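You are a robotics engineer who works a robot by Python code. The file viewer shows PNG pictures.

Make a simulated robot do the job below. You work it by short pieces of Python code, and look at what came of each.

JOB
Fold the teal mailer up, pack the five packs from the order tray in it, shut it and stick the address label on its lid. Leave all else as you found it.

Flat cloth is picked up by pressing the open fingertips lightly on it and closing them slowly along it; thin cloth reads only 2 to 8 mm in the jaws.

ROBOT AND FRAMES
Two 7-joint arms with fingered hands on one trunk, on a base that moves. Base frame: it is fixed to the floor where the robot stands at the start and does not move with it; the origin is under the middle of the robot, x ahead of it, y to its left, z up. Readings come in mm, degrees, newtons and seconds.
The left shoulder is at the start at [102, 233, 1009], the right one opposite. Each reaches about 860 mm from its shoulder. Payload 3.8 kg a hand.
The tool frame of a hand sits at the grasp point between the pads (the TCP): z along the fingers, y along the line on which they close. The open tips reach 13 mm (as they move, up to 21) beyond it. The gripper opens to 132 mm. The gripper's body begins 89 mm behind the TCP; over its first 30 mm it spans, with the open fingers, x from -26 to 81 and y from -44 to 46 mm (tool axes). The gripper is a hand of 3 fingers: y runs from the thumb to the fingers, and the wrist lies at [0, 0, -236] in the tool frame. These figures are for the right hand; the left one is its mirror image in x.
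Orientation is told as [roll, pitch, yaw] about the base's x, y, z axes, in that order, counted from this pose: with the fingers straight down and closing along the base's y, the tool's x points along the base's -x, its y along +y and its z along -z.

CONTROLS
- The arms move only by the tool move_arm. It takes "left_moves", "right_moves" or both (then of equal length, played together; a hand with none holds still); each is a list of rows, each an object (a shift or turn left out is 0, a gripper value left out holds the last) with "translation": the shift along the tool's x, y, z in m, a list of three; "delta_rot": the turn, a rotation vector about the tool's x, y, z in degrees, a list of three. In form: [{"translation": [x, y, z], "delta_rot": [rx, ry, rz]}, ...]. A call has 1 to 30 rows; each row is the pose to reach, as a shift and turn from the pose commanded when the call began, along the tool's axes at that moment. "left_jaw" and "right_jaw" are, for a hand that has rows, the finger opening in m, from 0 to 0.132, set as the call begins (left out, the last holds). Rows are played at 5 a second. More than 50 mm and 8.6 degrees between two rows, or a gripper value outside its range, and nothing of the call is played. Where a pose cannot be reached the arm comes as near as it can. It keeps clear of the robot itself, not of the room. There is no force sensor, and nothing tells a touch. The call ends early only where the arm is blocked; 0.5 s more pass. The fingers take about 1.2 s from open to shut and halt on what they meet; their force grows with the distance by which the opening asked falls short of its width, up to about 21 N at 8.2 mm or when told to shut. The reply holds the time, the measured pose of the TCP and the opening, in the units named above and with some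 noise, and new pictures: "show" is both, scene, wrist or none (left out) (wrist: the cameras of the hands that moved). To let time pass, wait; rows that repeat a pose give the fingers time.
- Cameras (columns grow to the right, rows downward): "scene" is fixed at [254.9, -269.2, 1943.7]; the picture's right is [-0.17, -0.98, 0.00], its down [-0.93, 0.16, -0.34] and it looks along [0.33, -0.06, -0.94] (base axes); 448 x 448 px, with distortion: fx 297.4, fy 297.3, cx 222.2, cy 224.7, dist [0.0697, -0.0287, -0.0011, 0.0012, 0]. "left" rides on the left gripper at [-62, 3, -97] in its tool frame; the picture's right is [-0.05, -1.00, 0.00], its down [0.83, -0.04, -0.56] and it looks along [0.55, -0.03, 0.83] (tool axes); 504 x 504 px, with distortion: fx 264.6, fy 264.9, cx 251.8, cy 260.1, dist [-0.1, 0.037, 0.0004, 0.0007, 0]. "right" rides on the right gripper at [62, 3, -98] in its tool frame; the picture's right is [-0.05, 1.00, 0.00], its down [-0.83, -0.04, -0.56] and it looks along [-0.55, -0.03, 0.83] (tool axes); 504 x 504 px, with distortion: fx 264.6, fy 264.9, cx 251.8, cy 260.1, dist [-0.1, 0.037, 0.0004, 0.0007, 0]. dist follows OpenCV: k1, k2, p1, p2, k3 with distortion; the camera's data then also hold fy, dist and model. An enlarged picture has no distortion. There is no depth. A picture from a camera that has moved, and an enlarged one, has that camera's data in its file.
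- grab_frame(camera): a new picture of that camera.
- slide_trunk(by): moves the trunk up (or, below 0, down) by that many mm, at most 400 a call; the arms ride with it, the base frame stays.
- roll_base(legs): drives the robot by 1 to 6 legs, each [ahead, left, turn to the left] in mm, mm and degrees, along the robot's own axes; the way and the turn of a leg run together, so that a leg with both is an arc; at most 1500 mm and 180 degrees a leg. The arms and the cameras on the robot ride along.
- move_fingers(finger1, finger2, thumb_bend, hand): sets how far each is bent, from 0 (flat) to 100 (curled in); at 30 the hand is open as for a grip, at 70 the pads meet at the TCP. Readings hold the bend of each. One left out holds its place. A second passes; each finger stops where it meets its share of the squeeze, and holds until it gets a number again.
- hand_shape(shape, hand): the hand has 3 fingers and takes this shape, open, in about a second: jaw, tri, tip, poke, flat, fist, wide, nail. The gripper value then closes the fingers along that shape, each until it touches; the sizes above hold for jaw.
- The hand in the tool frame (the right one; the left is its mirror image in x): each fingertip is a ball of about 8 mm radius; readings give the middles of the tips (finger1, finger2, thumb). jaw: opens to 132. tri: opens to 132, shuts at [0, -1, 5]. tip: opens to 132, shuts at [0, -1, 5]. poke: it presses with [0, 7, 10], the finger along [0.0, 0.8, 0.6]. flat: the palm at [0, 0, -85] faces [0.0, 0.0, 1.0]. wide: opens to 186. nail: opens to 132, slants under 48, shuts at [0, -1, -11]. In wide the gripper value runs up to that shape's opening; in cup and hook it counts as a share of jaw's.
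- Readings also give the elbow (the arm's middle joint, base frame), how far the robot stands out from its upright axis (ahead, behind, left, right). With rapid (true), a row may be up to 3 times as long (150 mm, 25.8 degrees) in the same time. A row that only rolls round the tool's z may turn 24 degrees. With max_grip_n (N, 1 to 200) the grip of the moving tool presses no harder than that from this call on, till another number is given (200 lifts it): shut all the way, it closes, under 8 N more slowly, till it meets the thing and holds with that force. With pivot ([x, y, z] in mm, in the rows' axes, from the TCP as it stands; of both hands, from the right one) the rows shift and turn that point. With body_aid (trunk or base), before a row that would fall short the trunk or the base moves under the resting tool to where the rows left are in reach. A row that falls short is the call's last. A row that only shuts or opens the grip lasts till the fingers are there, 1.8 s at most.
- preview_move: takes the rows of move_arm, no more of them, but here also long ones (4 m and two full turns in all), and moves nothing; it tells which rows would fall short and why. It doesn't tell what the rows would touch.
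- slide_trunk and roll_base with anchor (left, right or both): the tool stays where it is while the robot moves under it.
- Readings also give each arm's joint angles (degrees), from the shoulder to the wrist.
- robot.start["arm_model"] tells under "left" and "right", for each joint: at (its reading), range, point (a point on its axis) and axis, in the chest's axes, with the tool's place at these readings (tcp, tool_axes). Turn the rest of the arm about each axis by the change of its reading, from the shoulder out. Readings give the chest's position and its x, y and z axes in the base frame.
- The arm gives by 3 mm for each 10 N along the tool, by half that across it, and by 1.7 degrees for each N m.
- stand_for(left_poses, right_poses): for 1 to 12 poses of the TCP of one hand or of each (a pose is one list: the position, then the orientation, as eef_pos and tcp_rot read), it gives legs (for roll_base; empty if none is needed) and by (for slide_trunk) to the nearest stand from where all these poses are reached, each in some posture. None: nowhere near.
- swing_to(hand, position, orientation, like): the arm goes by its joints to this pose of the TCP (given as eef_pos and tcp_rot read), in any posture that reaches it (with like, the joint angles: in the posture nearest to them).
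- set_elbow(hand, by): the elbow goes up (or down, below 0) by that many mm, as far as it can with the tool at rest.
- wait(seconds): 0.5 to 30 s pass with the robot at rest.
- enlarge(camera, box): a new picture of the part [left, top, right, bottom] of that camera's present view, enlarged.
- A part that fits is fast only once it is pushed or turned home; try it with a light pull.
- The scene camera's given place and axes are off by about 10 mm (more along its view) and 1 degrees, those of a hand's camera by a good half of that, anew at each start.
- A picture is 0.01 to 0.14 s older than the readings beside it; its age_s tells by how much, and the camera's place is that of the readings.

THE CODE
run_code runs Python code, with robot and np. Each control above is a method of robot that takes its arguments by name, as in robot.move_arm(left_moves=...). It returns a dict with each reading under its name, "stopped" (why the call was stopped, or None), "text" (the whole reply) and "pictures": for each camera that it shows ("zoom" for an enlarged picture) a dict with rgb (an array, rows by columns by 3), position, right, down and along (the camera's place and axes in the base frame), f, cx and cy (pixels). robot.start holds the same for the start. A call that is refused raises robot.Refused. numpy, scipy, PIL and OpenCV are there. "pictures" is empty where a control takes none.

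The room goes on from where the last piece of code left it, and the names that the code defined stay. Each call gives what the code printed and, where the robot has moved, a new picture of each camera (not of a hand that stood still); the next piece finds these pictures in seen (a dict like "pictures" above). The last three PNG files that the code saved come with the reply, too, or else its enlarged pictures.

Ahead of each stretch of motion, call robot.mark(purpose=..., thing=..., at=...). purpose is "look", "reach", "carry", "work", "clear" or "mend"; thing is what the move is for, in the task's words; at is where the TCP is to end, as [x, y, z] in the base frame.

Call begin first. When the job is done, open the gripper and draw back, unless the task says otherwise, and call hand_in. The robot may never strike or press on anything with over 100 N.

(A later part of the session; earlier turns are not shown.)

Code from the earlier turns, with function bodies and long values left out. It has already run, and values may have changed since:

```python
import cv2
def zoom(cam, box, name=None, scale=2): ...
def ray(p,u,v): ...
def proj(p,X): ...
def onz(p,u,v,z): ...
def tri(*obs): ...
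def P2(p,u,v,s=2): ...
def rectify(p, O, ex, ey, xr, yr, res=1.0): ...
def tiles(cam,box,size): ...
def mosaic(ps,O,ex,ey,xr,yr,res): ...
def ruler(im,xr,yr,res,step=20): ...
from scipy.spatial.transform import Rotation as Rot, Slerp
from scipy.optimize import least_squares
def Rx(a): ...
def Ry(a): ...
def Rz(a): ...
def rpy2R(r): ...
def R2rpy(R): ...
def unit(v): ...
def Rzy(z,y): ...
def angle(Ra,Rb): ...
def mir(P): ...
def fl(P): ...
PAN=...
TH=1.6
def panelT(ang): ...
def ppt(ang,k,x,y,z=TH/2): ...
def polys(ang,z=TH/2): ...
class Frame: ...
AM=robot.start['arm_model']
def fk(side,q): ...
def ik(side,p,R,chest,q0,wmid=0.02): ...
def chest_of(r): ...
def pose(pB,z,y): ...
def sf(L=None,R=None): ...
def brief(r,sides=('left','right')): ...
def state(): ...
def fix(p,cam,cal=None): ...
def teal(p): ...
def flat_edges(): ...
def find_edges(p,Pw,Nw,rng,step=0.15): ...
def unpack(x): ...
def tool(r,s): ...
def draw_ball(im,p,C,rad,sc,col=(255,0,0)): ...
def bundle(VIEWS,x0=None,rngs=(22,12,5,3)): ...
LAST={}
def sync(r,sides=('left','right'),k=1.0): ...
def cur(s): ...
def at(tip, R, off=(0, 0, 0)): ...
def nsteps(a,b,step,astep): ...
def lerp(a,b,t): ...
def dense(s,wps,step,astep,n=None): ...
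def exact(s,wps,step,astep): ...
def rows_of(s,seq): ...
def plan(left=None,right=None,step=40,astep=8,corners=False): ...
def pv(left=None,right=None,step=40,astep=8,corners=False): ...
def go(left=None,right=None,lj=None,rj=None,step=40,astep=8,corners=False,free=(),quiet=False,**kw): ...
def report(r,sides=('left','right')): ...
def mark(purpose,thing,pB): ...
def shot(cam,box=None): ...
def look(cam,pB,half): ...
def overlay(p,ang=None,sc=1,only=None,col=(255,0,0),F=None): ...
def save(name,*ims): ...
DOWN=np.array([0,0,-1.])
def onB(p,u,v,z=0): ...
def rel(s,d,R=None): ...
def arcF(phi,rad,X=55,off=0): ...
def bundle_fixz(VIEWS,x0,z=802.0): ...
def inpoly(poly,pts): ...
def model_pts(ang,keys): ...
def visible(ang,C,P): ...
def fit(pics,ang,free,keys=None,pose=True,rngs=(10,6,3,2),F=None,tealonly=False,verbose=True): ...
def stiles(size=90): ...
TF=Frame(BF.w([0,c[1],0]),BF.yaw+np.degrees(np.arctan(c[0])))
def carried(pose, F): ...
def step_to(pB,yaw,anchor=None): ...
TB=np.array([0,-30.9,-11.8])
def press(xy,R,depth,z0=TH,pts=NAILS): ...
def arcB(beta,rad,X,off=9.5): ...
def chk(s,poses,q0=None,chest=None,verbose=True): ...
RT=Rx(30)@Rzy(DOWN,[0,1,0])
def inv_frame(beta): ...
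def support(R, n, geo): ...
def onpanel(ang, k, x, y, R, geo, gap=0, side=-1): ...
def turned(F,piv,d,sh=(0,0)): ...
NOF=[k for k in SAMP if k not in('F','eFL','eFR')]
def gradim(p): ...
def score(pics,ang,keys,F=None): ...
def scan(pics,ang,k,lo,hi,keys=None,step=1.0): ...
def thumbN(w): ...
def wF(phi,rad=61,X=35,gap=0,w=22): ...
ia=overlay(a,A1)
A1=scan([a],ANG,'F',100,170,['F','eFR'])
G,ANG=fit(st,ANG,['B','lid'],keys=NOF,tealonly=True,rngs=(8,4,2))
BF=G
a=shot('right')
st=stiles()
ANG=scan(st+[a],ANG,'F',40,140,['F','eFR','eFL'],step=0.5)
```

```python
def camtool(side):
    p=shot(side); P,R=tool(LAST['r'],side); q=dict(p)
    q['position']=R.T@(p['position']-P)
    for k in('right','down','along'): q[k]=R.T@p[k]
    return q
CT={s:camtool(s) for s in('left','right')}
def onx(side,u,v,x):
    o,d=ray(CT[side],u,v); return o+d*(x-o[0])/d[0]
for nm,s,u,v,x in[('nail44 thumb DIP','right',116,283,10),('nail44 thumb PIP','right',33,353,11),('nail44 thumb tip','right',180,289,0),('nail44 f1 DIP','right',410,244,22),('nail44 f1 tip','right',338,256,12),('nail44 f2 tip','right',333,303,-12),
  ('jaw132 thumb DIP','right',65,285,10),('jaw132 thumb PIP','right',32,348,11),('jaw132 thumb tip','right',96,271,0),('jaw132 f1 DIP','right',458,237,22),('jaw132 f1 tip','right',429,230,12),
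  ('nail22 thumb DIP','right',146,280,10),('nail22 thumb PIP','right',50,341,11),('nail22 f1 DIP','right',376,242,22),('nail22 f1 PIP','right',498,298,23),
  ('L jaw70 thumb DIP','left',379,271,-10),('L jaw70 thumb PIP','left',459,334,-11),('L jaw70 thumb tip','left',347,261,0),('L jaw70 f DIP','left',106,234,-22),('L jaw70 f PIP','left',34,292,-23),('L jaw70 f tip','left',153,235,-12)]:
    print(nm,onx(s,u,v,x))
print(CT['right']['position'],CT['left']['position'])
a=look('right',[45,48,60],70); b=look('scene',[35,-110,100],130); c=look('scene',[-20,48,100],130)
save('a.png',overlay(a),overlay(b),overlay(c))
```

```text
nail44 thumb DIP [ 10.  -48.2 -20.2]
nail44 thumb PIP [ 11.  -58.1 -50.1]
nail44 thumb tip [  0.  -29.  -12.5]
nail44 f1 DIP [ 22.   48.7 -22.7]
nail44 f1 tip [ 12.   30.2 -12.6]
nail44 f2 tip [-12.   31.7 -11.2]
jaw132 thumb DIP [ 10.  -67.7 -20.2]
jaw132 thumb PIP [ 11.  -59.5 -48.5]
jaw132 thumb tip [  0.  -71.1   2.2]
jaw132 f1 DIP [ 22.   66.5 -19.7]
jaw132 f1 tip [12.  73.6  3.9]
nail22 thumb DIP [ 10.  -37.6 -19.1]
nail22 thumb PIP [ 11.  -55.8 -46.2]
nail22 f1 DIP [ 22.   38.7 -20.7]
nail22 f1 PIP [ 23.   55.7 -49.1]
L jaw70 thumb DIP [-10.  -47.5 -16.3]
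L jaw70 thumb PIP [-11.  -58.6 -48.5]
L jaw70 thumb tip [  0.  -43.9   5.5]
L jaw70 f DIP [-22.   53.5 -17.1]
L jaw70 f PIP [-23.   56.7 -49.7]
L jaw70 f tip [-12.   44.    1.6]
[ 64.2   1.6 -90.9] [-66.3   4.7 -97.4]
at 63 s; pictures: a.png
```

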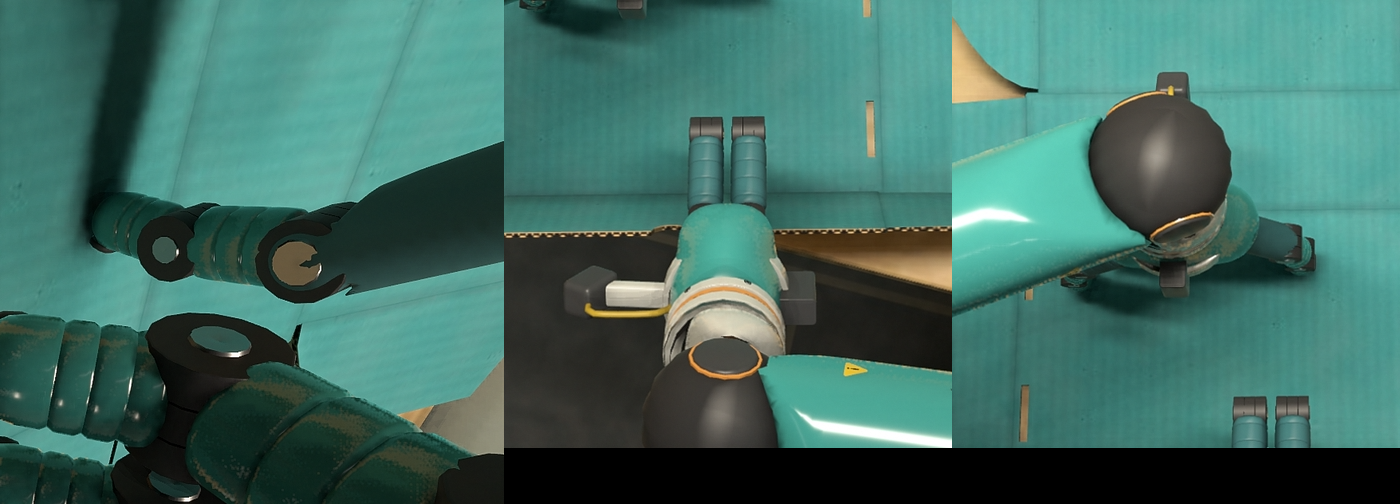

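```python
lib5=r'''
DIG={'jaw':{0:[(37,-42),(22,-15),(8.5,4.5)],35:[(50,-44.5),(37,-15.5),(26,5)],70:[(58,-49),(50.5,-17),(43.3,5)],132:[(59.5,-48.5),(68,-20),(74.5,4.5)]},
     'nail':{0:[(50,-44),(27,-20),(8.5,-11)],22:[(56,-47),(38,-20),(19.7,-11.3)],44:[(58,-50),(48.5,-21),(30.5,-11.5)]},
     'wide':{185:[(73,-58),(89,-32),(101,-12)],186:[(73,-58),(89,-32),(101,-12)]}}
def digit(shape,w):
    ks=sorted(DIG[shape]); A=np.array([DIG[shape][k] for k in ks],float)
    return np.array([[np.interp(w,ks,A[:,i,j]) for j in(0,1)] for i in range(3)])
_HC={}
def hand(side,shape='jaw',w=0,wt=None):
    key=(side,shape,round(w,1),wt)
    if key in _HC: return _HC[key]
    C=[];r=[];nm=[]
    def add(p,rad,n): C.append(p);r.append(rad);nm.append(n)
    for name,x,sg,ww in(('f1',12,1,w),('f2',-12,1,w),('th',0,-1,w if wt is None else wt)):
        J=np.vstack([[34,-97],digit(shape,ww)]); rr=[12.5,12,10.5,8.3]
        for i in range(3):
            for t in np.linspace(0,1,(6,4,3)[i],endpoint=False):
                q=J[i]+(J[i+1]-J[i])*t; add((x,sg*q[0],q[1]),rr[i]+(rr[i+1]-rr[i])*t-(1 if t>0 else 0),name+'%d'%i)
        add((x,sg*J[3][0],J[3][1]),8.3,name+'T')
        d=unit(J[3]-J[2]); q=J[3]+d*7.2+np.array([d[1],-d[0]])*6.8
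        for dx in(-4.5,4.5): add((x+dx,sg*q[0],q[1]),1.4,name+'N')
    for y in(-22,0,22):
        for z in(-112,-132): add((0,y,z),27,'body')
    add((0,0,-160),40,'cuff');add((0,0,-195),38,'cuff');add((0,0,-236),42,'wrist')
    add((64,3,-104),19,'cam');add((45,3,-128),12,'cam');add((66,3,-128),12,'cam');add((-42,0,-160),18,'cuff')
    C=np.array(C,float)
    if side=='left': C[:,0]*=-1
    _HC[key]=(C,np.array(r),np.array(nm)); return _HC[key]
def polydist(poly,q):
    P=np.array(poly,float); A=P; B=np.roll(P,-1,0); AB=B-A
    t=np.clip(((q[:,None,:2]-A)*AB).sum(2)/(AB*AB).sum(1),0,1); d=np.linalg.norm(q[:,None,:2]-(A+t[...,None]*AB),axis=2).min(1)
    d[inpoly(poly,q[:,:2])]=0; return np.hypot(d,q[:,2]-TH/2)-TH/2
def boxdist(q,lo,hi): return np.linalg.norm(np.maximum(np.maximum(np.array(lo)-q,q-np.array(hi)),0),axis=1)
def envdist(W):
    q=TF.b(BF.w(W)); out={'table':boxdist(q,(-850,0,-35),(650,660,0))-np.where((q[:,1]>0)&(q[:,2]<0)&(q[:,2]>-35),-q[:,2],0),'wall':645-q[:,0],
      'disp':boxdist(q,(-610,140,0),(-478,290,100))}
    qt=(q-[320,40,0])@Rz(10.5); out['tray']=boxdist(qt,(-2,-2,0),(250,305,TRAYH))
    n=unit([0,-0.94,0.34]); qc=q-[171,436,0]; out['card']=np.hypot(np.maximum(qc@n,0),np.maximum(-qc[:,0],0))
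    return out
TRAYH=35
def spheres(H,pose): return H[0]@pose[1].T+pose[0]
def dists(H,pose,ang,other=None,T=None,extra=None):
    W=spheres(H,pose); r=H[1]; nm=H[2]
    if extra is not None: W=np.vstack([W,extra]); r=np.r_[r,[42]*len(extra)]; nm=np.r_[nm,['arm']*len(extra)]
    T=T or panelT(ang); D={k:polydist(PAN[k][3],(W-t)@R)-r for k,(R,t) in T.items()}
    for k,d in envdist(W).items(): D[k]=d-r
    if other is not None:
        W2,r2=other; D['other']=(np.linalg.norm(W[:,None]-W2[None],axis=2)-r2).min(1)-r
    return D,nm
def armpts(side,pose,el):
    w=pose[0]-236*pose[1][:,2]; return np.linspace(w,el,7)[1:]
def other_of(side,H,pose=None,el=None):
    pose=pose or cur(side); el=BF.b(LAST['r'][side+'_elbow']) if el is None else el
    return np.vstack([spheres(H,pose),armpts(side,pose,el)]),np.r_[H[1],[42]*6]
def clear(H,pose,ang,other=None,lim=6,extra=None):
    D,nm=dists(H,pose,ang,other,extra=extra); out=[]
    for k,d in D.items():
        for n in np.unique(nm[d<lim]): out.append((round(float(d[nm==n].min()),1),str(n)+'-'+k))
    return sorted(out)[:7]
'''
open('lib5.py','w').write(lib5); exec(lib5)
HL=hand('left','jaw',120); oth=other_of('left',HL); HR=hand('right','nail',22)
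def wF(phi,rad=61,X=35,gap=0,w=22,R=RT): return onpanel({'F':phi},'F',X,-81.7-rad,R,thumbN(w),gap)
RT2_=Rx(20)@Rzy(DOWN,[0,1,0])
for phi,X,R in[(90,35,RT),(120,45,RT),(140,65,RT),(155,85,lerp((np.zeros(3),RT),(np.zeros(3),RT2_),.5)[1]),(170,90,RT2_)]:
    print(phi,clear(HR,wF(phi,X=X,R=R),{**ANG,'F':phi},oth,12))
```

```text
90 [(1.2, 'thN-F'), (2.0, 'thT-F'), (9.0, 'th2-F')]
120 [(0.4, 'thN-F'), (3.3, 'thT-F'), (9.1, 'th2-F'), (12.0, 'f1T-F'), (12.0, 'f2T-F')]
140 [(-0.4, 'thN-F'), (2.4, 'thT-F'), (6.6, 'th2-F')]
155 [(-0.8, 'thN-F'), (1.5, 'thT-F'), (4.7, 'th2-F')]
170 [(-1.3, 'thN-F'), (0.3, 'thT-F'), (2.3, 'th2-F'), (10.0, 'th1-F'), (10.2, 'thN-base'), (10.5, 'th2-base'), (10.8, 'thT-base')]
at 63 s; pictures: none, as the robot has not moved
```

```python
Rm=lerp((np.zeros(3),RT),(np.zeros(3),RT2_),.5)[1]
mark('work','front wall of the teal mailer',wF(169,X=90,R=RT2_)[0])
w=[wF(72),wF(90),wF(107,X=38),wF(124,X=46),wF(140,X=65),wF(155,X=85,R=Rm),wF(163,X=90,R=RT2_),wF(169,X=90,R=RT2_)]
r=go(right=w,rj=22,step=25,corners=True)
a=shot('right'); A1=scan([a]+stiles(),ANG,'F',140,181,['F','eFR','eFL'],step=0.5); ia=overlay(a,A1)
r=go(right=[wF(152,X=90,R=RT2_),wF(134,X=90,R=RT2_),wF(115,X=90,R=RT2_),wF(97,X=90,R=RT2_),wF(76,X=90,R=RT2_)],step=25,corners=True)
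a=shot('right'); st=stiles(); G,ANG=fit(st,ANG,['B','lid'],keys=NOF,tealonly=True,rngs=(8,4,2)); BF=G
ANG=scan(st+[a],ANG,'F',60,120,['F','eFR','eFL'],step=0.5)
save('a.png',ia,overlay(a,ANG))
```

```text
t65.6 r B [83.9 -3.  30.1] err [-6.1 -2.  12.2] aerr [0.5 0.4 0.5] w 23.6 q [96, 53, -75, 102, 67, -72, 60] tips [[12.5, 19.1, -10.8], [-13.0, 19.0, -11.4], [0.4, -14.9, -18.0]]
scan F [(150.0, 274), (151.5, 241), (156.5, 235)]
t67.5 r B [ 89.  -81.9  54.2] err [-1.   0.7  0.7] aerr [ 0.3 -0.1  0.1] w 23.3 q [96, 62, -74, 121, 66, -77, 70] tips [[12.5, 19.1, -10.8], [-13.0, 19.0, -11.4], [0.3, -20.0, -12.1]]
fit n 138 inl 122 pose d [1.5 2.9 1.5] {'B': 31.0, 'lid': 5.8}
scan F [(80.0, 767), (83.5, 654), (74.0, 580)]
at 68 s; pictures: scene, right, a.png
```

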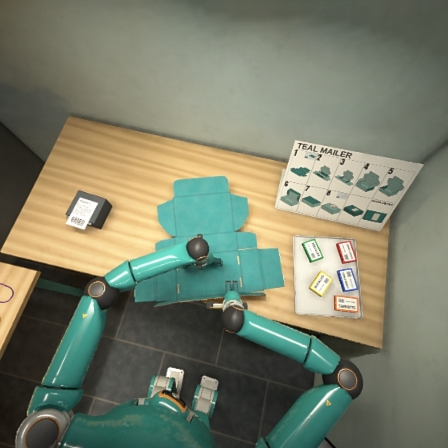

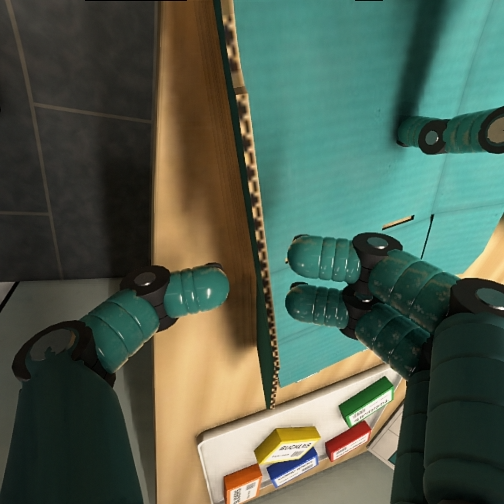

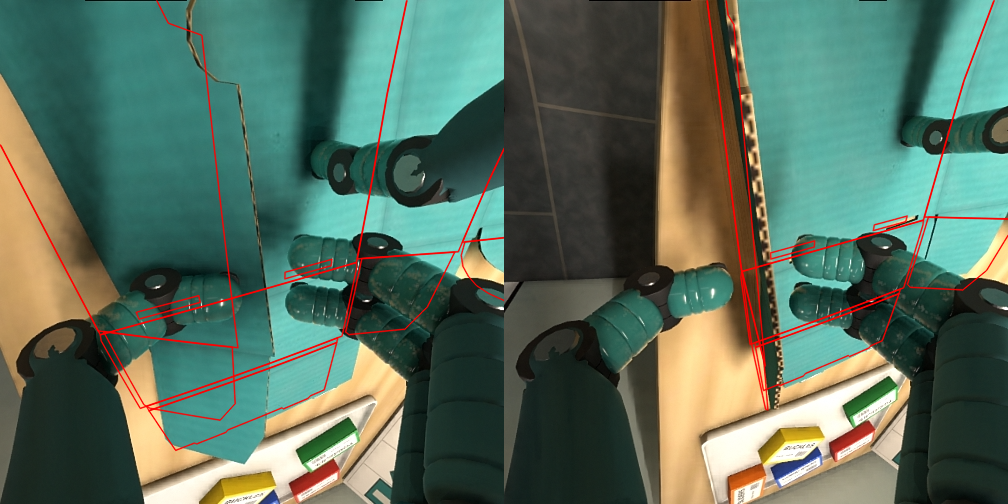

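```python
def findpose(pics,ang,keys,F0,rx=30,ra=12):
    best=(-1e9,None)
    for d in np.arange(-ra,ra+.1,2.0):
        for dx in np.arange(-rx,rx+1,6.):
            for dy in np.arange(-rx,rx+1,6.):
                F=Frame(F0.w([dx,dy,0]),F0.yaw+d); s=0
                for p in pics:
                    if 'dt' not in p:
                        m=(teal(p)>35).astype(np.uint8); e=cv2.morphologyEx(m,cv2.MORPH_GRADIENT,np.ones((2,2),np.uint8)); p['dt']=cv2.distanceTransform(1-e,cv2.DIST_L2,3)
                    if 'P' not in locals(): P=model_pts(ang,keys)[0]
                    uv=np.clip(np.round(proj(p,F.w(P))).astype(int),0,p['dt'].shape[0]-1); s-=np.minimum(p['dt'][uv[:,1],uv[:,0]],6).sum()
                if s>best[0]: best=(s,F)
    return best[1]
ANG.update(B=17.5,lid=-3.5)
p=shot('scene',[100,150,310,360])
F1=findpose([p],ANG,['iL','iR','fL','fR','tuck','eBL','eBR'],BF)
G,ANG=fit(st,ANG,['B','lid'],keys=NOF,tealonly=True,rngs=(8,4,2),F=F1); print('moved',BF.b(G.O),G.yaw-BF.yaw); BF=G
ANG=scan(st+[a],ANG,'F',60,120,['F','eFR','eFL'],step=0.5)
G,ANG=fit(st+[a,shot('left')],ANG,['F','eFL','eFR'],keys=['F','eFR','eFL'],pose=False,rngs=(3,2))
print(TF.b(BF.O),BF.yaw-TF.yaw); report(LAST['r'])
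save('a.png',overlay(p,ANG),overlay(a,ANG))
```

```text
fit n 420 inl 410 pose d [-1.1  1.3 -0.5] {'B': 18.2, 'lid': -4.1}
moved [4.9 7.2 0. ] 3.496770913830921
scan F [(76.5, 1113), (83.0, 895), (73.0, 851)]
fit n 191 inl 152 pose d [0. 0. 0.] {'F': 75.6, 'eFL': -0.3, 'eFR': 0.9}
[-26.5 105.7   0. ] 19.447870148766476
t67.5 l B [-20.2  37.1  13.1] err [ 2.5 -1.3  5.1] aerr [ 0.4  0.3 -0.7] w 119.1 q [102, 28, -72, 62, -97, 86, -22] tips [[-11.7, 67.8, 4.9], [11.4, 67.9, 5.1], [-0.2, -67.2, 4.3]]
t67.5 r B [ 74.5 -99.   54.2] err [-0.9  0.8  0.7] aerr [ 0.3 -0.1  0.1] w 23.3 q [96, 62, -74, 121, 66, -77, 70] tips [[12.5, 19.1, -10.8], [-13.0, 19.0, -11.4], [0.3, -20.0, -12.1]]
at 68 s; pictures: a.png
```

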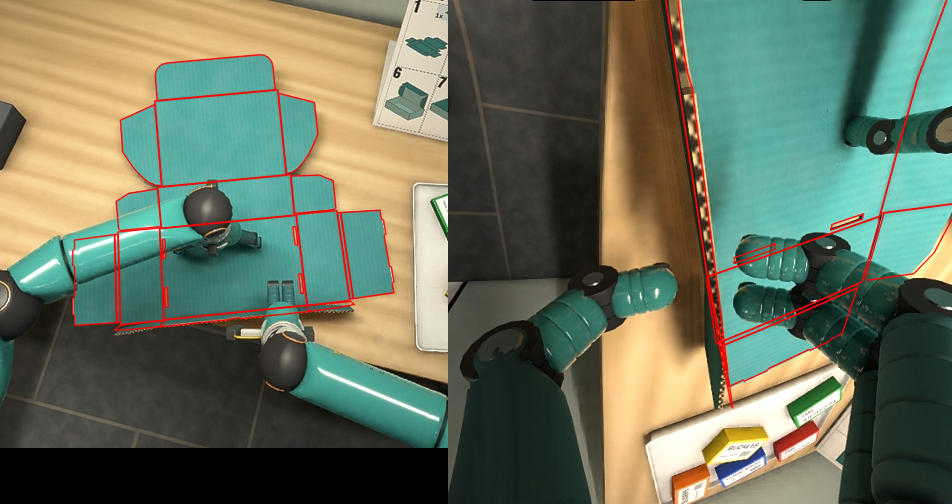

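```python
lib6=r'''
def chest_at(pT,yaw=None,r=None):
    r=r or LAST['r']; cp,cR=chest_of(r); x,y,h=r['robot x, y, heading']; yaw=h if yaw is None else yaw
    D=Rz(yaw-h); o=TF.w([pT[0],pT[1],0]); o[2]=0
    return D@(cp-[x,y,0])+o, D@cR
def fkB(side,q,ch):
    a,b,pts=fk(side,q); return (BF.b(ch[1]@a+ch[0]),BF.R.T@ch[1]@b),BF.b(ch[1]@pts[3]+ch[0])
def solve(side,H,dig,ang,k,x,y,q0,ch,Rref=None,wref=0.15,other=None,face=-1,gap=0,marg=6,skip=(),nfev=40):
    T=panelT(ang); Rp,t=T[k]; n=-face*Rp[:,2]; c=Rp@np.array([x,y,TH/2])+t
    nm=H[2]; tipm=np.isin(nm,[dig+'T',dig+'N']); iT=int(np.where(nm==dig+'T')[0][0])
    rg=np.array(AM[side]['range']); mid=rg.mean(1); half=(rg[:,1]-rg[:,0])/2
    mg=np.where(tipm,-3,np.where(nm==dig+'2',0.5,np.where(nm==dig+'1',marg/2,marg))); mg=np.r_[mg,[marg+8]*6]
    def target(R):
        sup=np.max((H[0][tipm]-H[0][iT])@R.T@n+H[1][tipm]); return at(c-n*(sup+TH/2+gap),R,H[0][iT])
    def f(q):
        pose,el=fkB(side,q,ch); tp=target(pose[1])
        D,_=dists(H,tp,ang,other,T,armpts(side,tp,el))
        pen=[np.maximum(0,(mg if kk in PAN else np.maximum(mg,4)+(8 if kk!='table' else 0))-d) for kk,d in D.items() if kk not in skip]
        e=np.sqrt((np.array(pen)**2).sum(0)+1e-9)
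        rr=np.degrees(Rot.from_matrix(Rref.T@pose[1]).as_rotvec())*wref if Rref is not None else np.zeros(3)
        return np.r_[pose[0]-tp[0],e*1.5,rr,4*((q-mid)/half)**8,0.02*max(0,300-el[2]),0.005*(q-q0)]
    s=least_squares(f,np.clip(q0,rg[:,0]+.5,rg[:,1]-.5),bounds=(rg[:,0],rg[:,1]),max_nfev=nfev,xtol=1e-4,ftol=1e-4)
    pose,el=fkB(side,s.x,ch); return target(pose[1]),s.x,el,s.cost
def desc(pose): return 'p%s z%s y%s'%(pose[0].round().astype(int),(pose[1][:,2]*100).round().astype(int),(pose[1][:,1]*100).round().astype(int))
'''
open('lib6.py','w').write(lib6); exec(lib6)
print('robot TF',TF.b(list(LAST['r']['robot x, y, heading'][:2])+[802]))
CH=chest_at([-38,-340])
A0={'F':75.5,'lid':-2}
import time; t0=time.time()
res=[]
qL=np.array(LAST['r']['left_joint angles'],float)
for w,dig in[(0,'f1'),(0,'f2'),(0,'th'),(132,'th'),(132,'f1'),(132,'f2')]:
    H=hand('left','jaw',w); best=None
    for q7 in(-150,-60,30,120):
        R0_=Rzy([0.9,-0.4,-0.2],[0,0,1])@Rz(q7); pose=at([-105,115,55],R0_)
        q,e,el=ik('left',BF.w(pose[0]),BF.R@R0_,CH,np.r_[qL[:6],0])
        s=solve('left',H,dig,{**A0,'B':55},'B',-105,148,q,CH,nfev=20)
        if best is None or s[3]<best[3]: best=s
    res.append((w,dig,best)); print(w,dig,'cost %.1f'%best[3],desc(best[0]),best[1].round(),clear(H,best[0],{**A0,'B':55},lim=4)[:4],round(time.time()-t0))
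```

```text
robot TF [ -37.4 -451.6    0. ]
0 f1 cost 1.5 p[-111  131   36] z[ 94 -30 -17] y[34 69 64] [ 101.   60. -126.   74. -141.  -68.  -93.] [(-0.0, 'f1T-B'), (1.4, 'f1N-B'), (2.1, 'f12-B'), (2.5, 'f12-lid')] 2
0 f2 cost 4.0 p[-103  142   51] z[ 85 -41 -34] y[-51 -45 -73] [ 63.  52. -37.  68. -47.  76. -50.] [(0.0, 'f2T-B'), (1.1, 'f2N-B'), (1.2, 'f22-eBL'), (1.4, 'f22-B')] 4
0 th cost 93.2 p[-112  133   49] z[ 88  26 -39] y[-41  83 -37] [ 44.  69. -37. 113. -95.  18. -88.] [(-6.6, 'th2-B'), (-0.0, 'th2-lid'), (-0.0, 'thT-B'), (1.2, 'th2-eBL')] 6
132 th cost 0.6 p[-164   81   46] z[ 62 -67 -41] y[-75 -65  -7] [ 81.  64. -75.  70. -26.  84. -25.] [(0.0, 'thT-B'), (1.7, 'th2-B'), (2.0, 'th2-fL'), (2.5, 'th2-lid')] 8
132 f1 cost 3.9 p[-149   66   47] z[ 84 -51 -20] y[ 50  86 -10] [ 107.   63. -134.   81. -150.  -74.  -49.] [(-0.0, 'f1T-B'), (0.7, 'f12-eBL'), (1.1, 'f12-B'), (1.3, 'f12-fL')] 9
132 f2 cost 1.4 p[-71 183  87] z[ 86 -38 -34] y[-51 -62 -60] [ 78.  53. -54.  58. -34.  73. -42.] [(0.0, 'f2T-B'), (0.5, 'f2N-B'), (1.3, 'f22-fL'), (1.5, 'f22-B')] 10
at 68 s; pictures: none, as the robot has not moved
```

```python
WP=[(16,'fL',-166,240),(26,'fL',-160,228),(36,'fL',-146,210),(46,'fL',-126,188),(54,'lid',-106,166),(62,'B',-104,148),(75,'B',-100,146),(90,'B',-95,146),(105,'B',-85,146),(120,'B',-72,146),(134,'B',-62,146),(148,'B',-55,146)]
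def chain(side,H,dig,WP,i0,q0,R0_,ch,angf,**kw):
    out={}
    for rng in(range(i0,len(WP)),range(i0-1,-1,-1)):
        q,R=(q0,R0_) if i0 not in out else (out[i0][1],out[i0][0][1])
        for i in rng:
            b,k,x,y=WP[i]; s=solve(side,H,dig,angf(b),k,x,y,q,ch,Rref=R,**kw); out[i]=s; q,R=s[1],s[0][1]
    return [out[i] for i in range(len(WP))]
angf=lambda b:{**A0,'B':b}
CHN={}
for w,dig,best in [res[1],res[3]]:
    H=hand('left','jaw',w); c=chain('left',H,dig,WP,5,best[1],best[0][1],CH,angf); CHN[w,dig]=c; print(w,dig)
    for wp,s in zip(WP,c): print(wp[0],'%.1f'%s[3],desc(s[0]),s[1].round().astype(int),[x for x in clear(H,s[0],angf(wp[0]),lim=4) if not x[1].startswith((dig+'T',dig+'N'))][:3])
```

```text
0 f2
16 179.4 p[-172  248   25] z[ 76 -35 -55] y[-39 -92   5] [  92   43 -102   15   -5   93  -22] [(-8.7, 'f22-fL'), (2.3, 'f1N-table'), (3.5, 'f21-fL')]
26 147.0 p[-162  232   48] z[ 79 -43 -44] y[-56 -80 -23] [  92   42 -103   13    1  100  -41] [(-7.4, 'f22-fL'), (-0.8, 'f21-fL'), (3.0, 'th1-fL')]
36 15.6 p[-144  206   63] z[ 79 -51 -34] y[-61 -61 -51] [  92   41 -103   15    6  103  -60] [(-1.0, 'f22-fL'), (0.7, 'f21-fL')]
46 0.4 p[-124  178   69] z[ 84 -45 -30] y[-52 -51 -69] [  97   57 -107   52   11   80  -76] [(1.5, 'f22-fL'), (3.5, 'f21-fL')]
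54 0.1 p[-103  154   64] z[ 84 -43 -33] y[-52 -45 -73] [  96   60 -103   64    6   69  -78] [(1.5, 'f22-lid'), (1.6, 'f22-fL'), (3.6, 'f21-fL')]
62 0.2 p[-102  136   56] z[ 84 -41 -35] y[-52 -44 -73] [ 90  64 -91  71  -4  64 -74] [(1.1, 'f22-eBL'), (1.4, 'f22-B'), (3.0, 'f21-eBL')]
75 0.0 p[-98 123  61] z[ 84 -41 -35] y[-52 -44 -73] [ 94  65 -98  76   1  60 -77] [(1.3, 'f22-B'), (1.3, 'f22-eBL'), (3.1, 'f21-eBL')]
90 0.0 p[-93 107  66] z[ 84 -41 -35] y[-52 -44 -73] [ 93  67 -96  81  -1  57 -75] [(1.3, 'f22-B'), (2.0, 'f22-eBL'), (3.1, 'f21-eBL')]
105 0.0 p[-82  91  67] z[ 83 -43 -36] y[-53 -43 -73] [ 93  67 -95  85  -2  54 -74] [(1.2, 'f22-B'), (3.0, 'f21-B'), (3.8, 'f21-eBL')]
120 0.1 p[-69  74  63] z[ 81 -45 -38] y[-56 -40 -72] [ 94  66 -95  87  -5  52 -72] [(1.1, 'f22-B'), (3.0, 'f21-B')]
134 0.3 p[-58  59  56] z[ 79 -43 -43] y[-59 -33 -74] [ 94  66 -93  92 -11  46 -70] [(1.0, 'f22-B'), (3.0, 'f21-B')]
148 2.2 p[-51  47  49] z[ 79 -32 -52] y[-59 -15 -79] [ 94  69 -92 102 -23  33 -69] [(1.0, 'f22-B'), (3.0, 'f21-B')]
132 th
16 111.8 p[-195  177   66] z[ 78 -50 -38] y[-34 -84  43] [  96   61 -106   49    3   89   -4] [(-7.1, 'th2-fL'), (2.9, 'th1-fL')]
26 148.1 p[-206  164   78] z[ 69 -65 -32] y[-58 -76  29] [  95   53 -107   34    2  106  -17] [(-6.7, 'th2-fL'), (-3.7, 'th1-fL')]
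36 62.1 p[-209  152   63] z[ 56 -74 -37] y[-81 -58  -8] [  95   46 -111   23   -1  115  -45] [(-1.1, 'th2-fL'), (-0.4, 'th1-fL')]
46 0.8 p[-185  118   63] z[ 64 -70 -32] y[-76 -64 -11] [  96   58 -106   52   -2   96  -43] [(1.6, 'th2-fL'), (3.3, 'th1-fL')]
54 0.1 p[-165   93   59] z[ 62 -68 -40] y[-76 -65  -8] [  96   63 -100   66   -9   84  -35] [(1.6, 'th2-lid'), (1.8, 'th2-fL'), (3.6, 'th1-fL')]
62 0.0 p[-163   75   51] z[ 62 -66 -42] y[-75 -66  -7] [ 94  66 -97  74 -12  79 -33] [(2.3, 'th2-B'), (3.1, 'th2-lid'), (3.6, 'th2-fL')]
75 0.0 p[-159   61   57] z[ 62 -66 -42] y[-75 -66  -7] [ 93  68 -95  79 -14  76 -31] [(3.3, 'th2-B')]
90 0.0 p[-153   45   61] z[ 63 -66 -42] y[-75 -66  -7] [ 92  70 -92  84 -16  73 -28] []
105 0.0 p[-143   28   62] z[ 63 -66 -42] y[-75 -66  -7] [ 91  70 -91  89 -17  69 -27] []
120 0.0 p[-130   11   57] z[ 63 -66 -42] y[-75 -66  -7] [ 91  70 -92  92 -17  65 -26] []
134 0.0 p[-120   -3   50] z[ 63 -66 -42] y[-75 -66  -7] [ 92  69 -94  95 -16  61 -27] []
148 0.3 p[-116  -10   38] z[ 57 -68 -46] y[-79 -61  -9] [ 93  67 -95  94 -20  61 -27] []
at 68 s; pictures: none, as the robot has not moved
```

```python
WP=[(16,'fL',-166,212),(26,'fL',-164,208),(36,'fL',-150,198),(46,'fL',-126,184),(54,'lid',-106,166),(62,'B',-104,148),(75,'B',-100,146),(90,'B',-95,146),(105,'B',-88,146),(120,'B',-80,146),(134,'B',-75,146),(148,'B',-70,146)]
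HLo=hand('left','jaw',132); best=res[3][2]
c=chain('left',HLo,'th',WP,5,best[1],best[0][1],CH,angf); CB=c
for wp,s in zip(WP,c): print(wp[0],'%.1f'%s[3],desc(s[0]),s[1].round().astype(int),[x for x in clear(HLo,s[0],angf(wp[0]),lim=4) if not x[1].startswith(('thT','thN'))][:3], 'wristTF',TF.b(BF.w(s[0][0]-236*s[0][1][:,2])).round(),'el',TF.b(BF.w(s[2])).round())
def presspose(H,xy,R,depth):
    W=H[0]@R.T; return (np.array([xy[0],xy[1],TH-(W[:,2]-H[1]).min()-depth]),R)
def level(H,R):   # roll about tool x so that thumb and fingers touch together
    best=None
    for a in np.arange(-12,12,0.25):
        Q=R@Rx(a); z=(H[0]@Q.T)[:,2]-H[1]; th=np.char.startswith(H[2],'th'); e=abs(z[th].min()-z[~th].min())
        if best is None or e<best[0]: best=(e,Q)
    return best[1]
HRh=hand('right','jaw',100)
for tilt,Y in[(35,-25),(40,-15),(42,-10),(45,-5),(48,5),(45,5)]:
    R=level(HRh,Rx(tilt)@Rzy(DOWN,[-1,0,0])); ps=presspose(HRh,(-30,Y),R,0)
    q,e,el=ik('right',BF.w(ps[0]),BF.R@R,CH,np.array([96,50,-74,121,66,-77,20.]))
    print(tilt,Y,'e%.1f'%e,q.round(),[[x for x in clear(HRh,ps,{**A0,'B':b,'lid':0},other_of('left',HLo,s[0],s[2]),lim=8,extra=armpts('right',ps,BF.b(el))) if 'base' not in x[1]][:2] for b,s in((128,c[9]),(134,c[10]))])
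```

```text
16 33.2 p[-182  137   29] z[ 86 -15 -50] y[-17 -99   1] [  92   81 -101   92   -1   43  -23] [(-3.8, 'th2-fL')] wristTF [-446.  140.  146.] el [-538.  -83.  323.]
26 38.6 p[-202  136   39] z[ 80 -35 -49] y[-46 -88 -13] [  94   76 -102   79   -5   62  -35] [(-3.1, 'th2-fL')] wristTF [-468.  182.  155.] el [-523.  -62.  319.]
36 50.6 p[-215  146   56] z[ 52 -76 -39] y[-84 -53  -9] [  96   46 -114   24   -2  115  -49] [(-1.1, 'th2-fL'), (-0.3, 'th1-fL')] wristTF [-453.  300.  148.] el [-394.   25.  253.]
46 0.7 p[-186  115   60] z[ 64 -70 -33] y[-76 -64 -11] [  96   58 -107   54   -1   95  -43] [(1.5, 'th2-fL'), (3.2, 'th1-fL')] wristTF [-436.  258.  137.] el [-452.   -1.  286.]
54 0.1 p[-165   93   59] z[ 62 -68 -40] y[-76 -65  -8] [  96   63 -100   66   -9   84  -35] [(1.6, 'th2-lid'), (1.8, 'th2-fL'), (3.6, 'th1-fL')] wristTF [-405.  240.  153.] el [-471.  -13.  297.]
62 0.0 p[-163   75   51] z[ 62 -66 -42] y[-75 -66  -7] [ 94  66 -97  74 -12  79 -33] [(2.3, 'th2-B'), (3.1, 'th2-lid'), (3.6, 'th2-fL')] wristTF [-396.  221.  150.] el [-484.  -24.  297.]
75 0.0 p[-159   61   57] z[ 62 -66 -42] y[-75 -66  -7] [ 93  68 -95  79 -14  76 -31] [(3.3, 'th2-B')] wristTF [-387.  208.  155.] el [-493.  -32.  299.]
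90 0.0 p[-153   45   61] z[ 63 -66 -42] y[-75 -66  -7] [ 92  70 -92  84 -16  73 -28] [] wristTF [-377.  194.  160.] el [-501.  -40.  299.]
105 0.0 p[-146   28   62] z[ 63 -66 -42] y[-75 -66  -7] [ 91  71 -91  89 -17  69 -27] [] wristTF [-365.  180.  160.] el [-506.  -44.  299.]
120 0.0 p[-138   11   57] z[ 63 -66 -42] y[-75 -66  -7] [ 91  71 -91  93 -17  66 -26] [] wristTF [-352.  167.  156.] el [-507.  -45.  299.]
134 0.0 p[-133   -3   50] z[ 63 -66 -42] y[-75 -66  -7] [ 91  71 -93  95 -17  62 -27] [] wristTF [-342.  156.  149.] el [-506.  -45.  299.]
148 0.1 p[-129  -13   41] z[ 60 -66 -46] y[-76 -65  -5] [ 91  70 -94  97 -20  60 -24] [] wristTF [-329.  151.  148.] el [-502.  -41.  299.]
35 -25 e0.0 [101.  43. -91. 133.  37. -79.  11.] [[(1.6, 'thN-table'), (1.7, 'f1N-table')], [(-16.5, 'cuff-tuck'), (-15.0, 'cuff-lid')]]
40 -15 e0.0 [ 98.  43. -92. 133.  29. -79.  12.] [[(1.6, 'thN-table'), (1.7, 'f1N-table')], [(-14.9, 'cuff-tuck'), (-14.8, 'cuff-lid')]]
42 -10 e0.0 [ 97.  43. -92. 133.  26. -80.  11.] [[(1.6, 'f1N-table'), (1.6, 'thN-table')], [(-13.0, 'cuff-lid'), (-13.0, 'cuff-tuck')]]
45 -5 e0.0 [ 95.  43. -92. 133.  21. -80.  11.] [[(1.6, 'body-F'), (1.6, 'f1N-table')], [(-8.3, 'cuff-lid'), (-8.1, 'cuff-tuck')]]
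48 5 e0.0 [ 93.  43. -91. 132.  16. -79.  10.] [[(1.6, 'thN-table'), (1.8, 'f1N-table')], [(-7.0, 'cuff-lid'), (-5.0, 'cuff-tuck')]]
45 5 e0.0 [ 95.  43. -91. 131.  22. -79.  10.] [[(-0.4, 'cam-F'), (1.6, 'f1N-table')], [(-15.5, 'cuff-lid'), (-9.3, 'cuff-tuck')]]
at 68 s; pictures: none, as the robot has not moved
```

```python
pd_=shot('scene',[52,175,122,245])
def D2(u,v): return (u+0.5)/2-0.5,(v+0.5)/2-0.5
bR=onz(pd_,*D2(766,398),802); bF=onz(pd_,*D2(620,695),802)
for h in (70,80,90,100): print(h,TF.b(onz(pd_,*D2(683,303),802+h))-TF.b(bR),TF.b(onz(pd_,*D2(524,617),802+h))-TF.b(bF))
print(TF.b(bR),TF.b(bF))
iT=int(np.where(HLo[2]=='thT')[0][0]); THo=HLo[0][iT]
R16=CB[0][0][1]; R46=CB[3][0][1]
def mixR(a,b,t): return lerp((np.zeros(3),a),(np.zeros(3),b),t)[1]
path=[at([-192,207,16],R16,THo),at([-157,212,15],R16,THo),at([-152,205,42],mixR(R16,R46,.3),THo),at([-140,186,60],mixR(R16,R46,.65),THo)]+[s[0] for s in CB[3:11]]
path.append(lerp(CB[10][0],CB[11][0],0.5))
def ride(H,pose,angf,lo,hi,keys):
    W=spheres(H,pose)
    for b in np.arange(hi,lo,-1.0):
        T=panelT(angf(b))
        m=np.char.startswith(H[2],'th')
        best=min((polydist(PAN[k][3],(W[m]-T[k][1])@T[k][0])-H[1][m]).min() for k in keys)
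        if best<0.3:
            k=min(keys,key=lambda k:(polydist(PAN[k][3],(W[m]-T[k][1])@T[k][0])-H[1][m]).min()); d=polydist(PAN[k][3],(W[m]-T[k][1])@T[k][0])-H[1][m]; i=d.argmin()
            return b,k,str(H[2][m][i]),((W[m][i]-T[k][1])@T[k][0]).round(),((W[iT]-T[k][1])@T[k][0]).round()
for i in range(5):
    for t in(0,0.5): print(i+t,ride(HLo,lerp(path[i],path[i+1],t),angf,10,80,['B','lid','fL','eBL']))
```

```text
70 [-1.9  1.2 70. ] [-2.2  0.3 70. ]
80 [ 3.3 -2.2 80. ] [ 3.1 -2.2 80. ]
90 [ 8.5 -5.6 90. ] [ 8.4 -4.6 90. ]
100 [ 13.8  -9.1 100. ] [ 13.7  -7.  100. ]
[-484.  285.    0.] [-492.4  178.6    0. ]
0 None
0.5 (np.float64(11.0), 'fL', 'thT', array([-175.,  210.,   -7.]), array([-175.,  210.,   -7.]))
1 (np.float64(16.0), 'fL', 'th2', array([-179.,  212.,   -7.]), array([-157.,  212.,  -20.]))
1.5 (np.float64(22.0), 'fL', 'th2', array([-177.,  214.,   -9.]), array([-154.,  211.,  -19.]))
2 (np.float64(28.0), 'fL', 'th1', array([-182.,  219.,   -7.]), array([-152.,  211.,  -19.]))
2.5 (np.float64(33.0), 'fL', 'th1', array([-182.,  220.,   -8.]), array([-146.,  205.,  -18.]))
3 (np.float64(38.0), 'fL', 'th1', array([-182.,  222.,  -10.]), array([-140.,  201.,  -15.]))
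3.5 (np.float64(41.0), 'fL', 'th1', array([-180.,  220.,  -11.]), array([-133.,  192.,  -11.]))
4 (np.float64(46.0), 'fL', 'thT', array([-126.,  184.,   -8.]), array([-126.,  184.,   -8.]))
4.5 (np.float64(49.0), 'fL', 'thT', array([-116.,  175.,   -7.]), array([-116.,  175.,   -7.]))
at 68 s; pictures: 429_zoom.png
```

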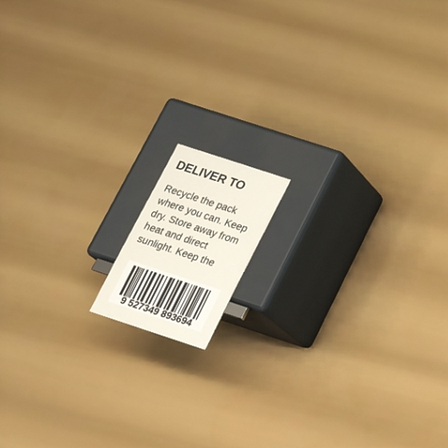

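```python
ANG={'F':75.6,'B':18.2,'lid':-4.1}
RHd=level(HRh,Rx(39)@Rzy(DOWN,[-1,0,0])); hold=presspose(HRh,(-25,-15),RHd,7)
mark('reach','base of the teal mailer',hold[0])
r=go(right=[rel('right',[0,-8,45]),(np.array([70,-70,125.]),mixR(cur('right')[1],RHd,0.35))],step=35,quiet=True)
r=robot.hand_shape(shape='jaw',hand='right'); LAST['r']=r
tb=BF.b(TF.w([-38,-345,0]))
r=step_to(tb,TF.yaw,anchor='both'); report(r)
oth=other_of('left',hand('left','jaw',120))
pre=(hold[0]+[0,-45,110],RHd)
for t in(0,.3,.6,1): print(clear(hand('right','jaw',110),lerp(cur('right'),pre,t),ANG,oth,12))
for t in(.3,.6,1): print(clear(HRh,lerp(pre,hold,t),ANG,oth,8))
_=pv(right=[pre,hold])
```

```text
stopped None robot B [-164.2 -422.     0. ] -19.161964801008466
t73.0 l B [-20.5  37.8  13.5] err [ 2.3 -0.5  5.5] aerr [ 0.   0.2 -0.1] w 119.1 q [98, 37, -73, 94, -99, 88, 1] tips [[-11.7, 67.8, 4.9], [11.4, 67.9, 5.1], [-0.1, -68.4, 3.9]]
t73.0 r B [ 67.4 -68.5 123.6] err [-2.6  1.5 -1.4] aerr [ 0.2 -0.   0.2] w 132.0 q [107, 65, -74, 143, 67, -86, 58] tips [[12.2, 73.7, 4.6], [-12.0, 74.4, 6.3], [0.0, -75.2, 3.7]]
[]
[]
[]
[]
[]
[]
[(-5.7, 'f1T-base'), (-5.4, 'f1N-table'), (-5.3, 'thN-table'), (-4.9, 'thT-base'), (-4.1, 'f1T-table'), (-3.3, 'thT-table'), (-1.3, 'f1N-base')]
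11 rows: right hand would fall short: row 4, 5, 6, 7, 8 (row 4: joint 4, 6 at its end (1 is at the shoulder); short by 13.0 mm and 8.0 degrees; another posture of the arm reaches the last pose; with body_aid the robot looks for a place from which the rows are in reach)
right fingertips at the last pose, as now bent (base frame): [[456.0, -152.0, 806.0], [475.0, -154.0, 820.0], [459.0, -302.0, 806.0]]
at 73 s; pictures: scene, right
```

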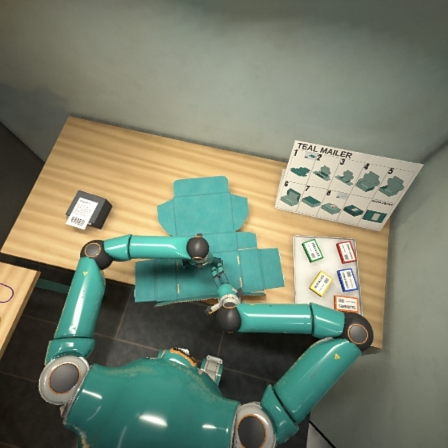

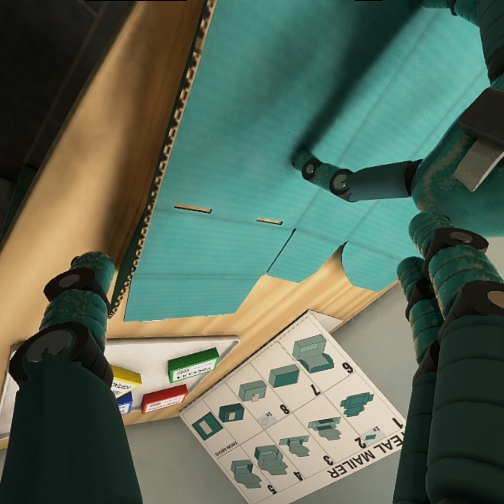

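```python
def sweep(side,H,wps,ang,other=None,lim=6,step=10,ign=()):
    worst={}
    for i,pose in enumerate(exact(side,wps,step,4)):
        for d,n in clear(H,pose,ang(i) if callable(ang) else ang,other,lim):
            if not any(g in n for g in ign) and d<worst.get(n,(99,))[0]: worst[n]=(d,i)
    print('sweep',sorted([(v,k) for k,v in worst.items()])[:8])
w=[(np.array([10,-40,105.]),mixR(cur('right')[1],RHd,0.25)),(np.array([-25,-25,55.]),mixR(cur('right')[1],RHd,0.6)),(hold[0]+[0,0,17],RHd)]
sweep('right',hand('right','jaw',105),w,ANG,oth)
_=pv(right=w+[hold])
if 'every row' in _['text']:
    r=go(right=w,rj=100,step=30,free=('right',))
    r=go(right=[hold],step=9)
```

```text
sweep [((-15.0, 6), 'f21-other'), ((-8.0, 6), 'f2N-other'), ((-6.6, 6), 'f22-other'), ((-4.5, 7), 'f20-other'), ((-4.2, 6), 'f2T-other'), ((1.6, 5), 'f11-other'), ((2.5, 3), 'thN-F'), ((2.9, 4), 'f12-other')]
9 rows: every row is in reach
right fingertips at the last pose, as now bent (base frame): [[456.0, -152.0, 806.0], [475.0, -154.0, 820.0], [459.0, -302.0, 806.0]]
t75.9 r B [-26.4 -12.1  27.8] err [-1.4  2.9 -1.2] aerr [0.1 0.  0.2] w 99.0 q [108, 44, -99, 133, 33, -74, 18] tips [[12.5, 57.8, 6.3], [-12.0, 57.5, 5.8], [-0.4, -58.9, 4.2]]
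t76.8 r B [-27.2 -13.   17.1] err [-2.2  2.   5.1] aerr [0.6 0.2 0.1] w 98.9 q [106, 44, -100, 132, 30, -74, 18] tips [[11.7, 58.0, 5.2], [-12.0, 57.5, 5.8], [-0.4, -58.9, 4.2]]
at 77 s; pictures: scene, right
```

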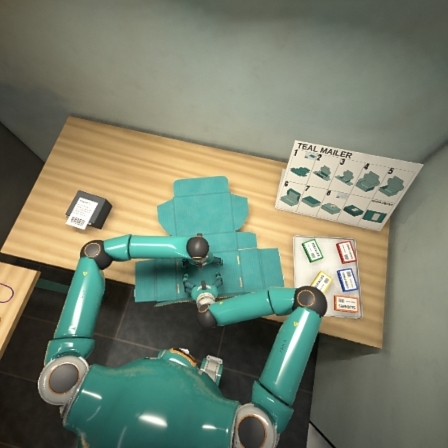

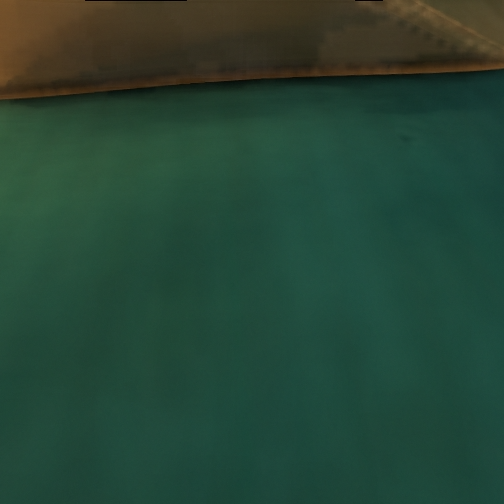

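```python
def sweep(side,H,wps,ang,other=None,lim=6,step=10,ign=(),skip0=0):
    worst={}
    for i,pose in enumerate(exact(side,wps,step,4)):
        if i<skip0: continue
        for d,n in clear(H,pose,ang(i) if callable(ang) else ang,other,lim):
            if not any(g in n for g in ign) and d<worst.get(n,(99,))[0]: worst[n]=(d,i)
    print('sweep',sorted([(v,k) for k,v in worst.items()])[:8]); return min([v[0] for v in worst.values()]+[lim])
def remeasure(free=(),keys=None,extra=(),rngs=(8,4,2),tealonly=False):
    global BF,ANG
    st=stiles(); G,ANG=fit(st+list(extra),ANG,list(free),keys=keys,rngs=rngs,tealonly=tealonly); BF=G; return st
st=remeasure(['B','lid'],NOF,tealonly=True)
oth=other_of('right',HRh)
R0_=cur('left')[1]
w=[rel('left',[0,8,30]),(np.array([-110,85,95.]),mixR(R0_,R16,0.35)),(path[0][0]+[-10,0,40],mixR(R0_,R16,0.9)),path[0]]
m=sweep('left',HLo,w,ANG,oth,skip0=1); _=pv(left=w+path[1:])
if m>2 and 'every row' in _['text']:
    mark('reach','back wall of the teal mailer',path[1][0])
    r=go(left=w,lj=132,free=('left',))
    save('a.png',overlay(shot('left'),ANG),overlay(look('scene',[-100,150,50],250),ANG))
```

```text
fit n 370 inl 369 pose d [-0.2  0.5 -0. ] {'B': 19.8, 'lid': -6.7}
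sweep [((-4.3, 35), 'cam-table'), ((-3.8, 35), 'wrist-disp'), ((-3.4, 35), 'f1T-iL'), ((-1.8, 35), 'f1T-table'), ((-1.5, 35), 'f1N-iL'), ((-1.3, 35), 'f1N-table'), ((0.9, 35), 'f12-iL'), ((5.7, 32), 'thN-fL')]
24 rows: every row is in reach
left fingertips at the last pose, as now bent (base frame): [[436.0, -71.0, 835.0], [427.0, -76.0, 856.0], [513.0, -184.0, 855.0]]
at 77 s; pictures: scene, 443_zoom.png, 444_zoom.png, 445_zoom.png
```

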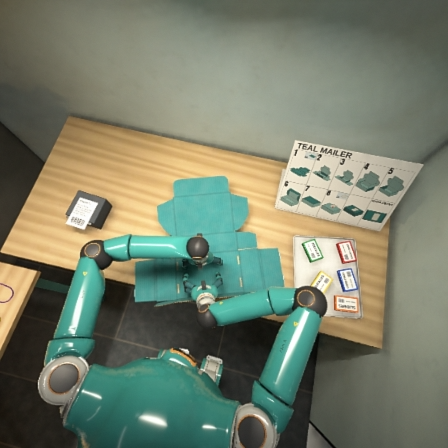

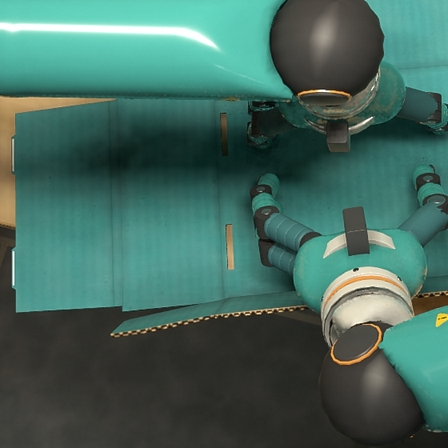

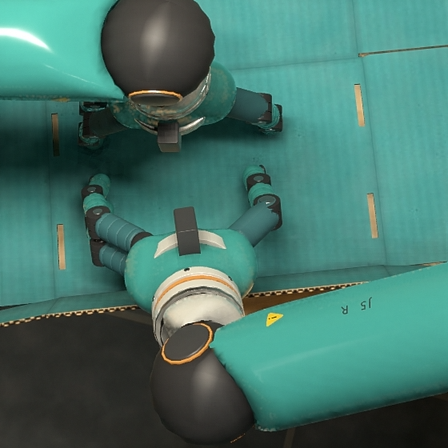

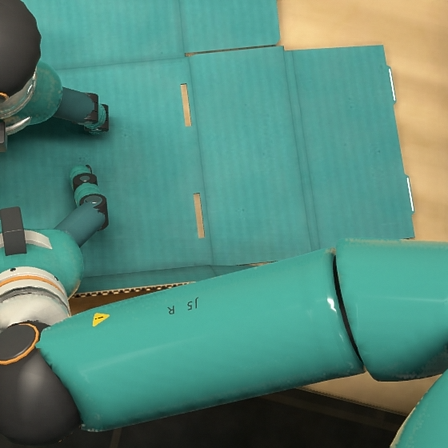

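```python
lib5=lib5.replace("(-610,140,0),(-478,290,100)","(-610,140,0),(-482,290,75)"); exec(lib5)
cands=[R16@Rz(a) for a in(-14,14)]; R16b=max(cands,key=lambda R:R[2,1]); print((R16b*100).round())
path[0]=at([-194,212,20],R16b,THo); path[1]=at([-160,214,19],R16b,THo)
path[2]=at([-153,205,43],mixR(R16b,R46,.3),THo); path[3]=at([-140,186,60],mixR(R16b,R46,.65),THo)
for i in range(5): print(i,clear(HLo,path[i],{**ANG,'B':[19,19,28,38,46][i]},oth,10), ride(HLo,path[i],angf,10,80,['B','lid','fL','eBL']))
w=[rel('left',[0,8,30]),(np.array([-110,85,95.]),mixR(R0_,R16b,0.35)),(path[0][0]+[-10,0,40],mixR(R0_,R16b,0.9)),path[0]]
m=sweep('left',HLo,w,ANG,oth,skip0=1); _=pv(left=w+path[1:])
if m>2 and 'every row' in _['text']:
    mark('reach','back wall of the teal mailer',path[1][0])
    r=go(left=w,lj=132,free=('left',))
    save('a.png',overlay(shot('left'),ANG),overlay(look('scene',[-100,150,50],250),ANG))
```

```text
[[ 52.  -4.  86.]
 [ 16. -98. -15.]
 [ 84.  22. -50.]]
0 [] None
1 [(-3.0, 'th2-fL'), (1.2, 'th1-fL'), (9.4, 'thN-table')] (np.float64(18.0), 'fL', 'th2', array([-181.,  215.,   -7.]), array([-160.,  214.,  -21.]))
2 [(-6.9, 'th2-fL'), (-5.3, 'th1-fL'), (5.2, 'thT-fL')] (np.float64(29.0), 'fL', 'th1', array([-182.,  219.,   -8.]), array([-153.,  211.,  -20.]))
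3 [(-5.0, 'th1-fL'), (-2.7, 'th2-fL'), (3.3, 'thT-fL'), (5.4, 'th0-fL')] (np.float64(38.0), 'fL', 'th1', array([-182.,  222.,   -9.]), array([-140.,  201.,  -15.]))
4 [(-2.2, 'thT-fL'), (-1.8, 'th2-fL'), (-0.6, 'th1-fL'), (0.8, 'th0-fL'), (2.2, 'thN-fL'), (2.3, 'thN-lid'), (4.1, 'thT-lid')] (np.float64(46.0), 'fL', 'thT', array([-126.,  184.,   -8.]), array([-126.,  184.,   -8.]))
sweep [((5.0, 34), 'thN-fL')]
26 rows: every row is in reach
left fingertips at the last pose, as now bent (base frame): [[436.0, -71.0, 835.0], [427.0, -76.0, 856.0], [513.0, -184.0, 855.0]]
t80.3 l B [-196.9  139.5   42.9] err [ 4.1 -0.5  4.6] aerr [0.2 0.2 0.2] w 130.4 q [53, 75, -41, 90, -42, 54, 22] tips [[-11.8, 74.1, 5.1], [12.6, 75.1, 5.7], [0.4, -74.8, 4.4]]
at 80 s; pictures: scene, left, a.png
```

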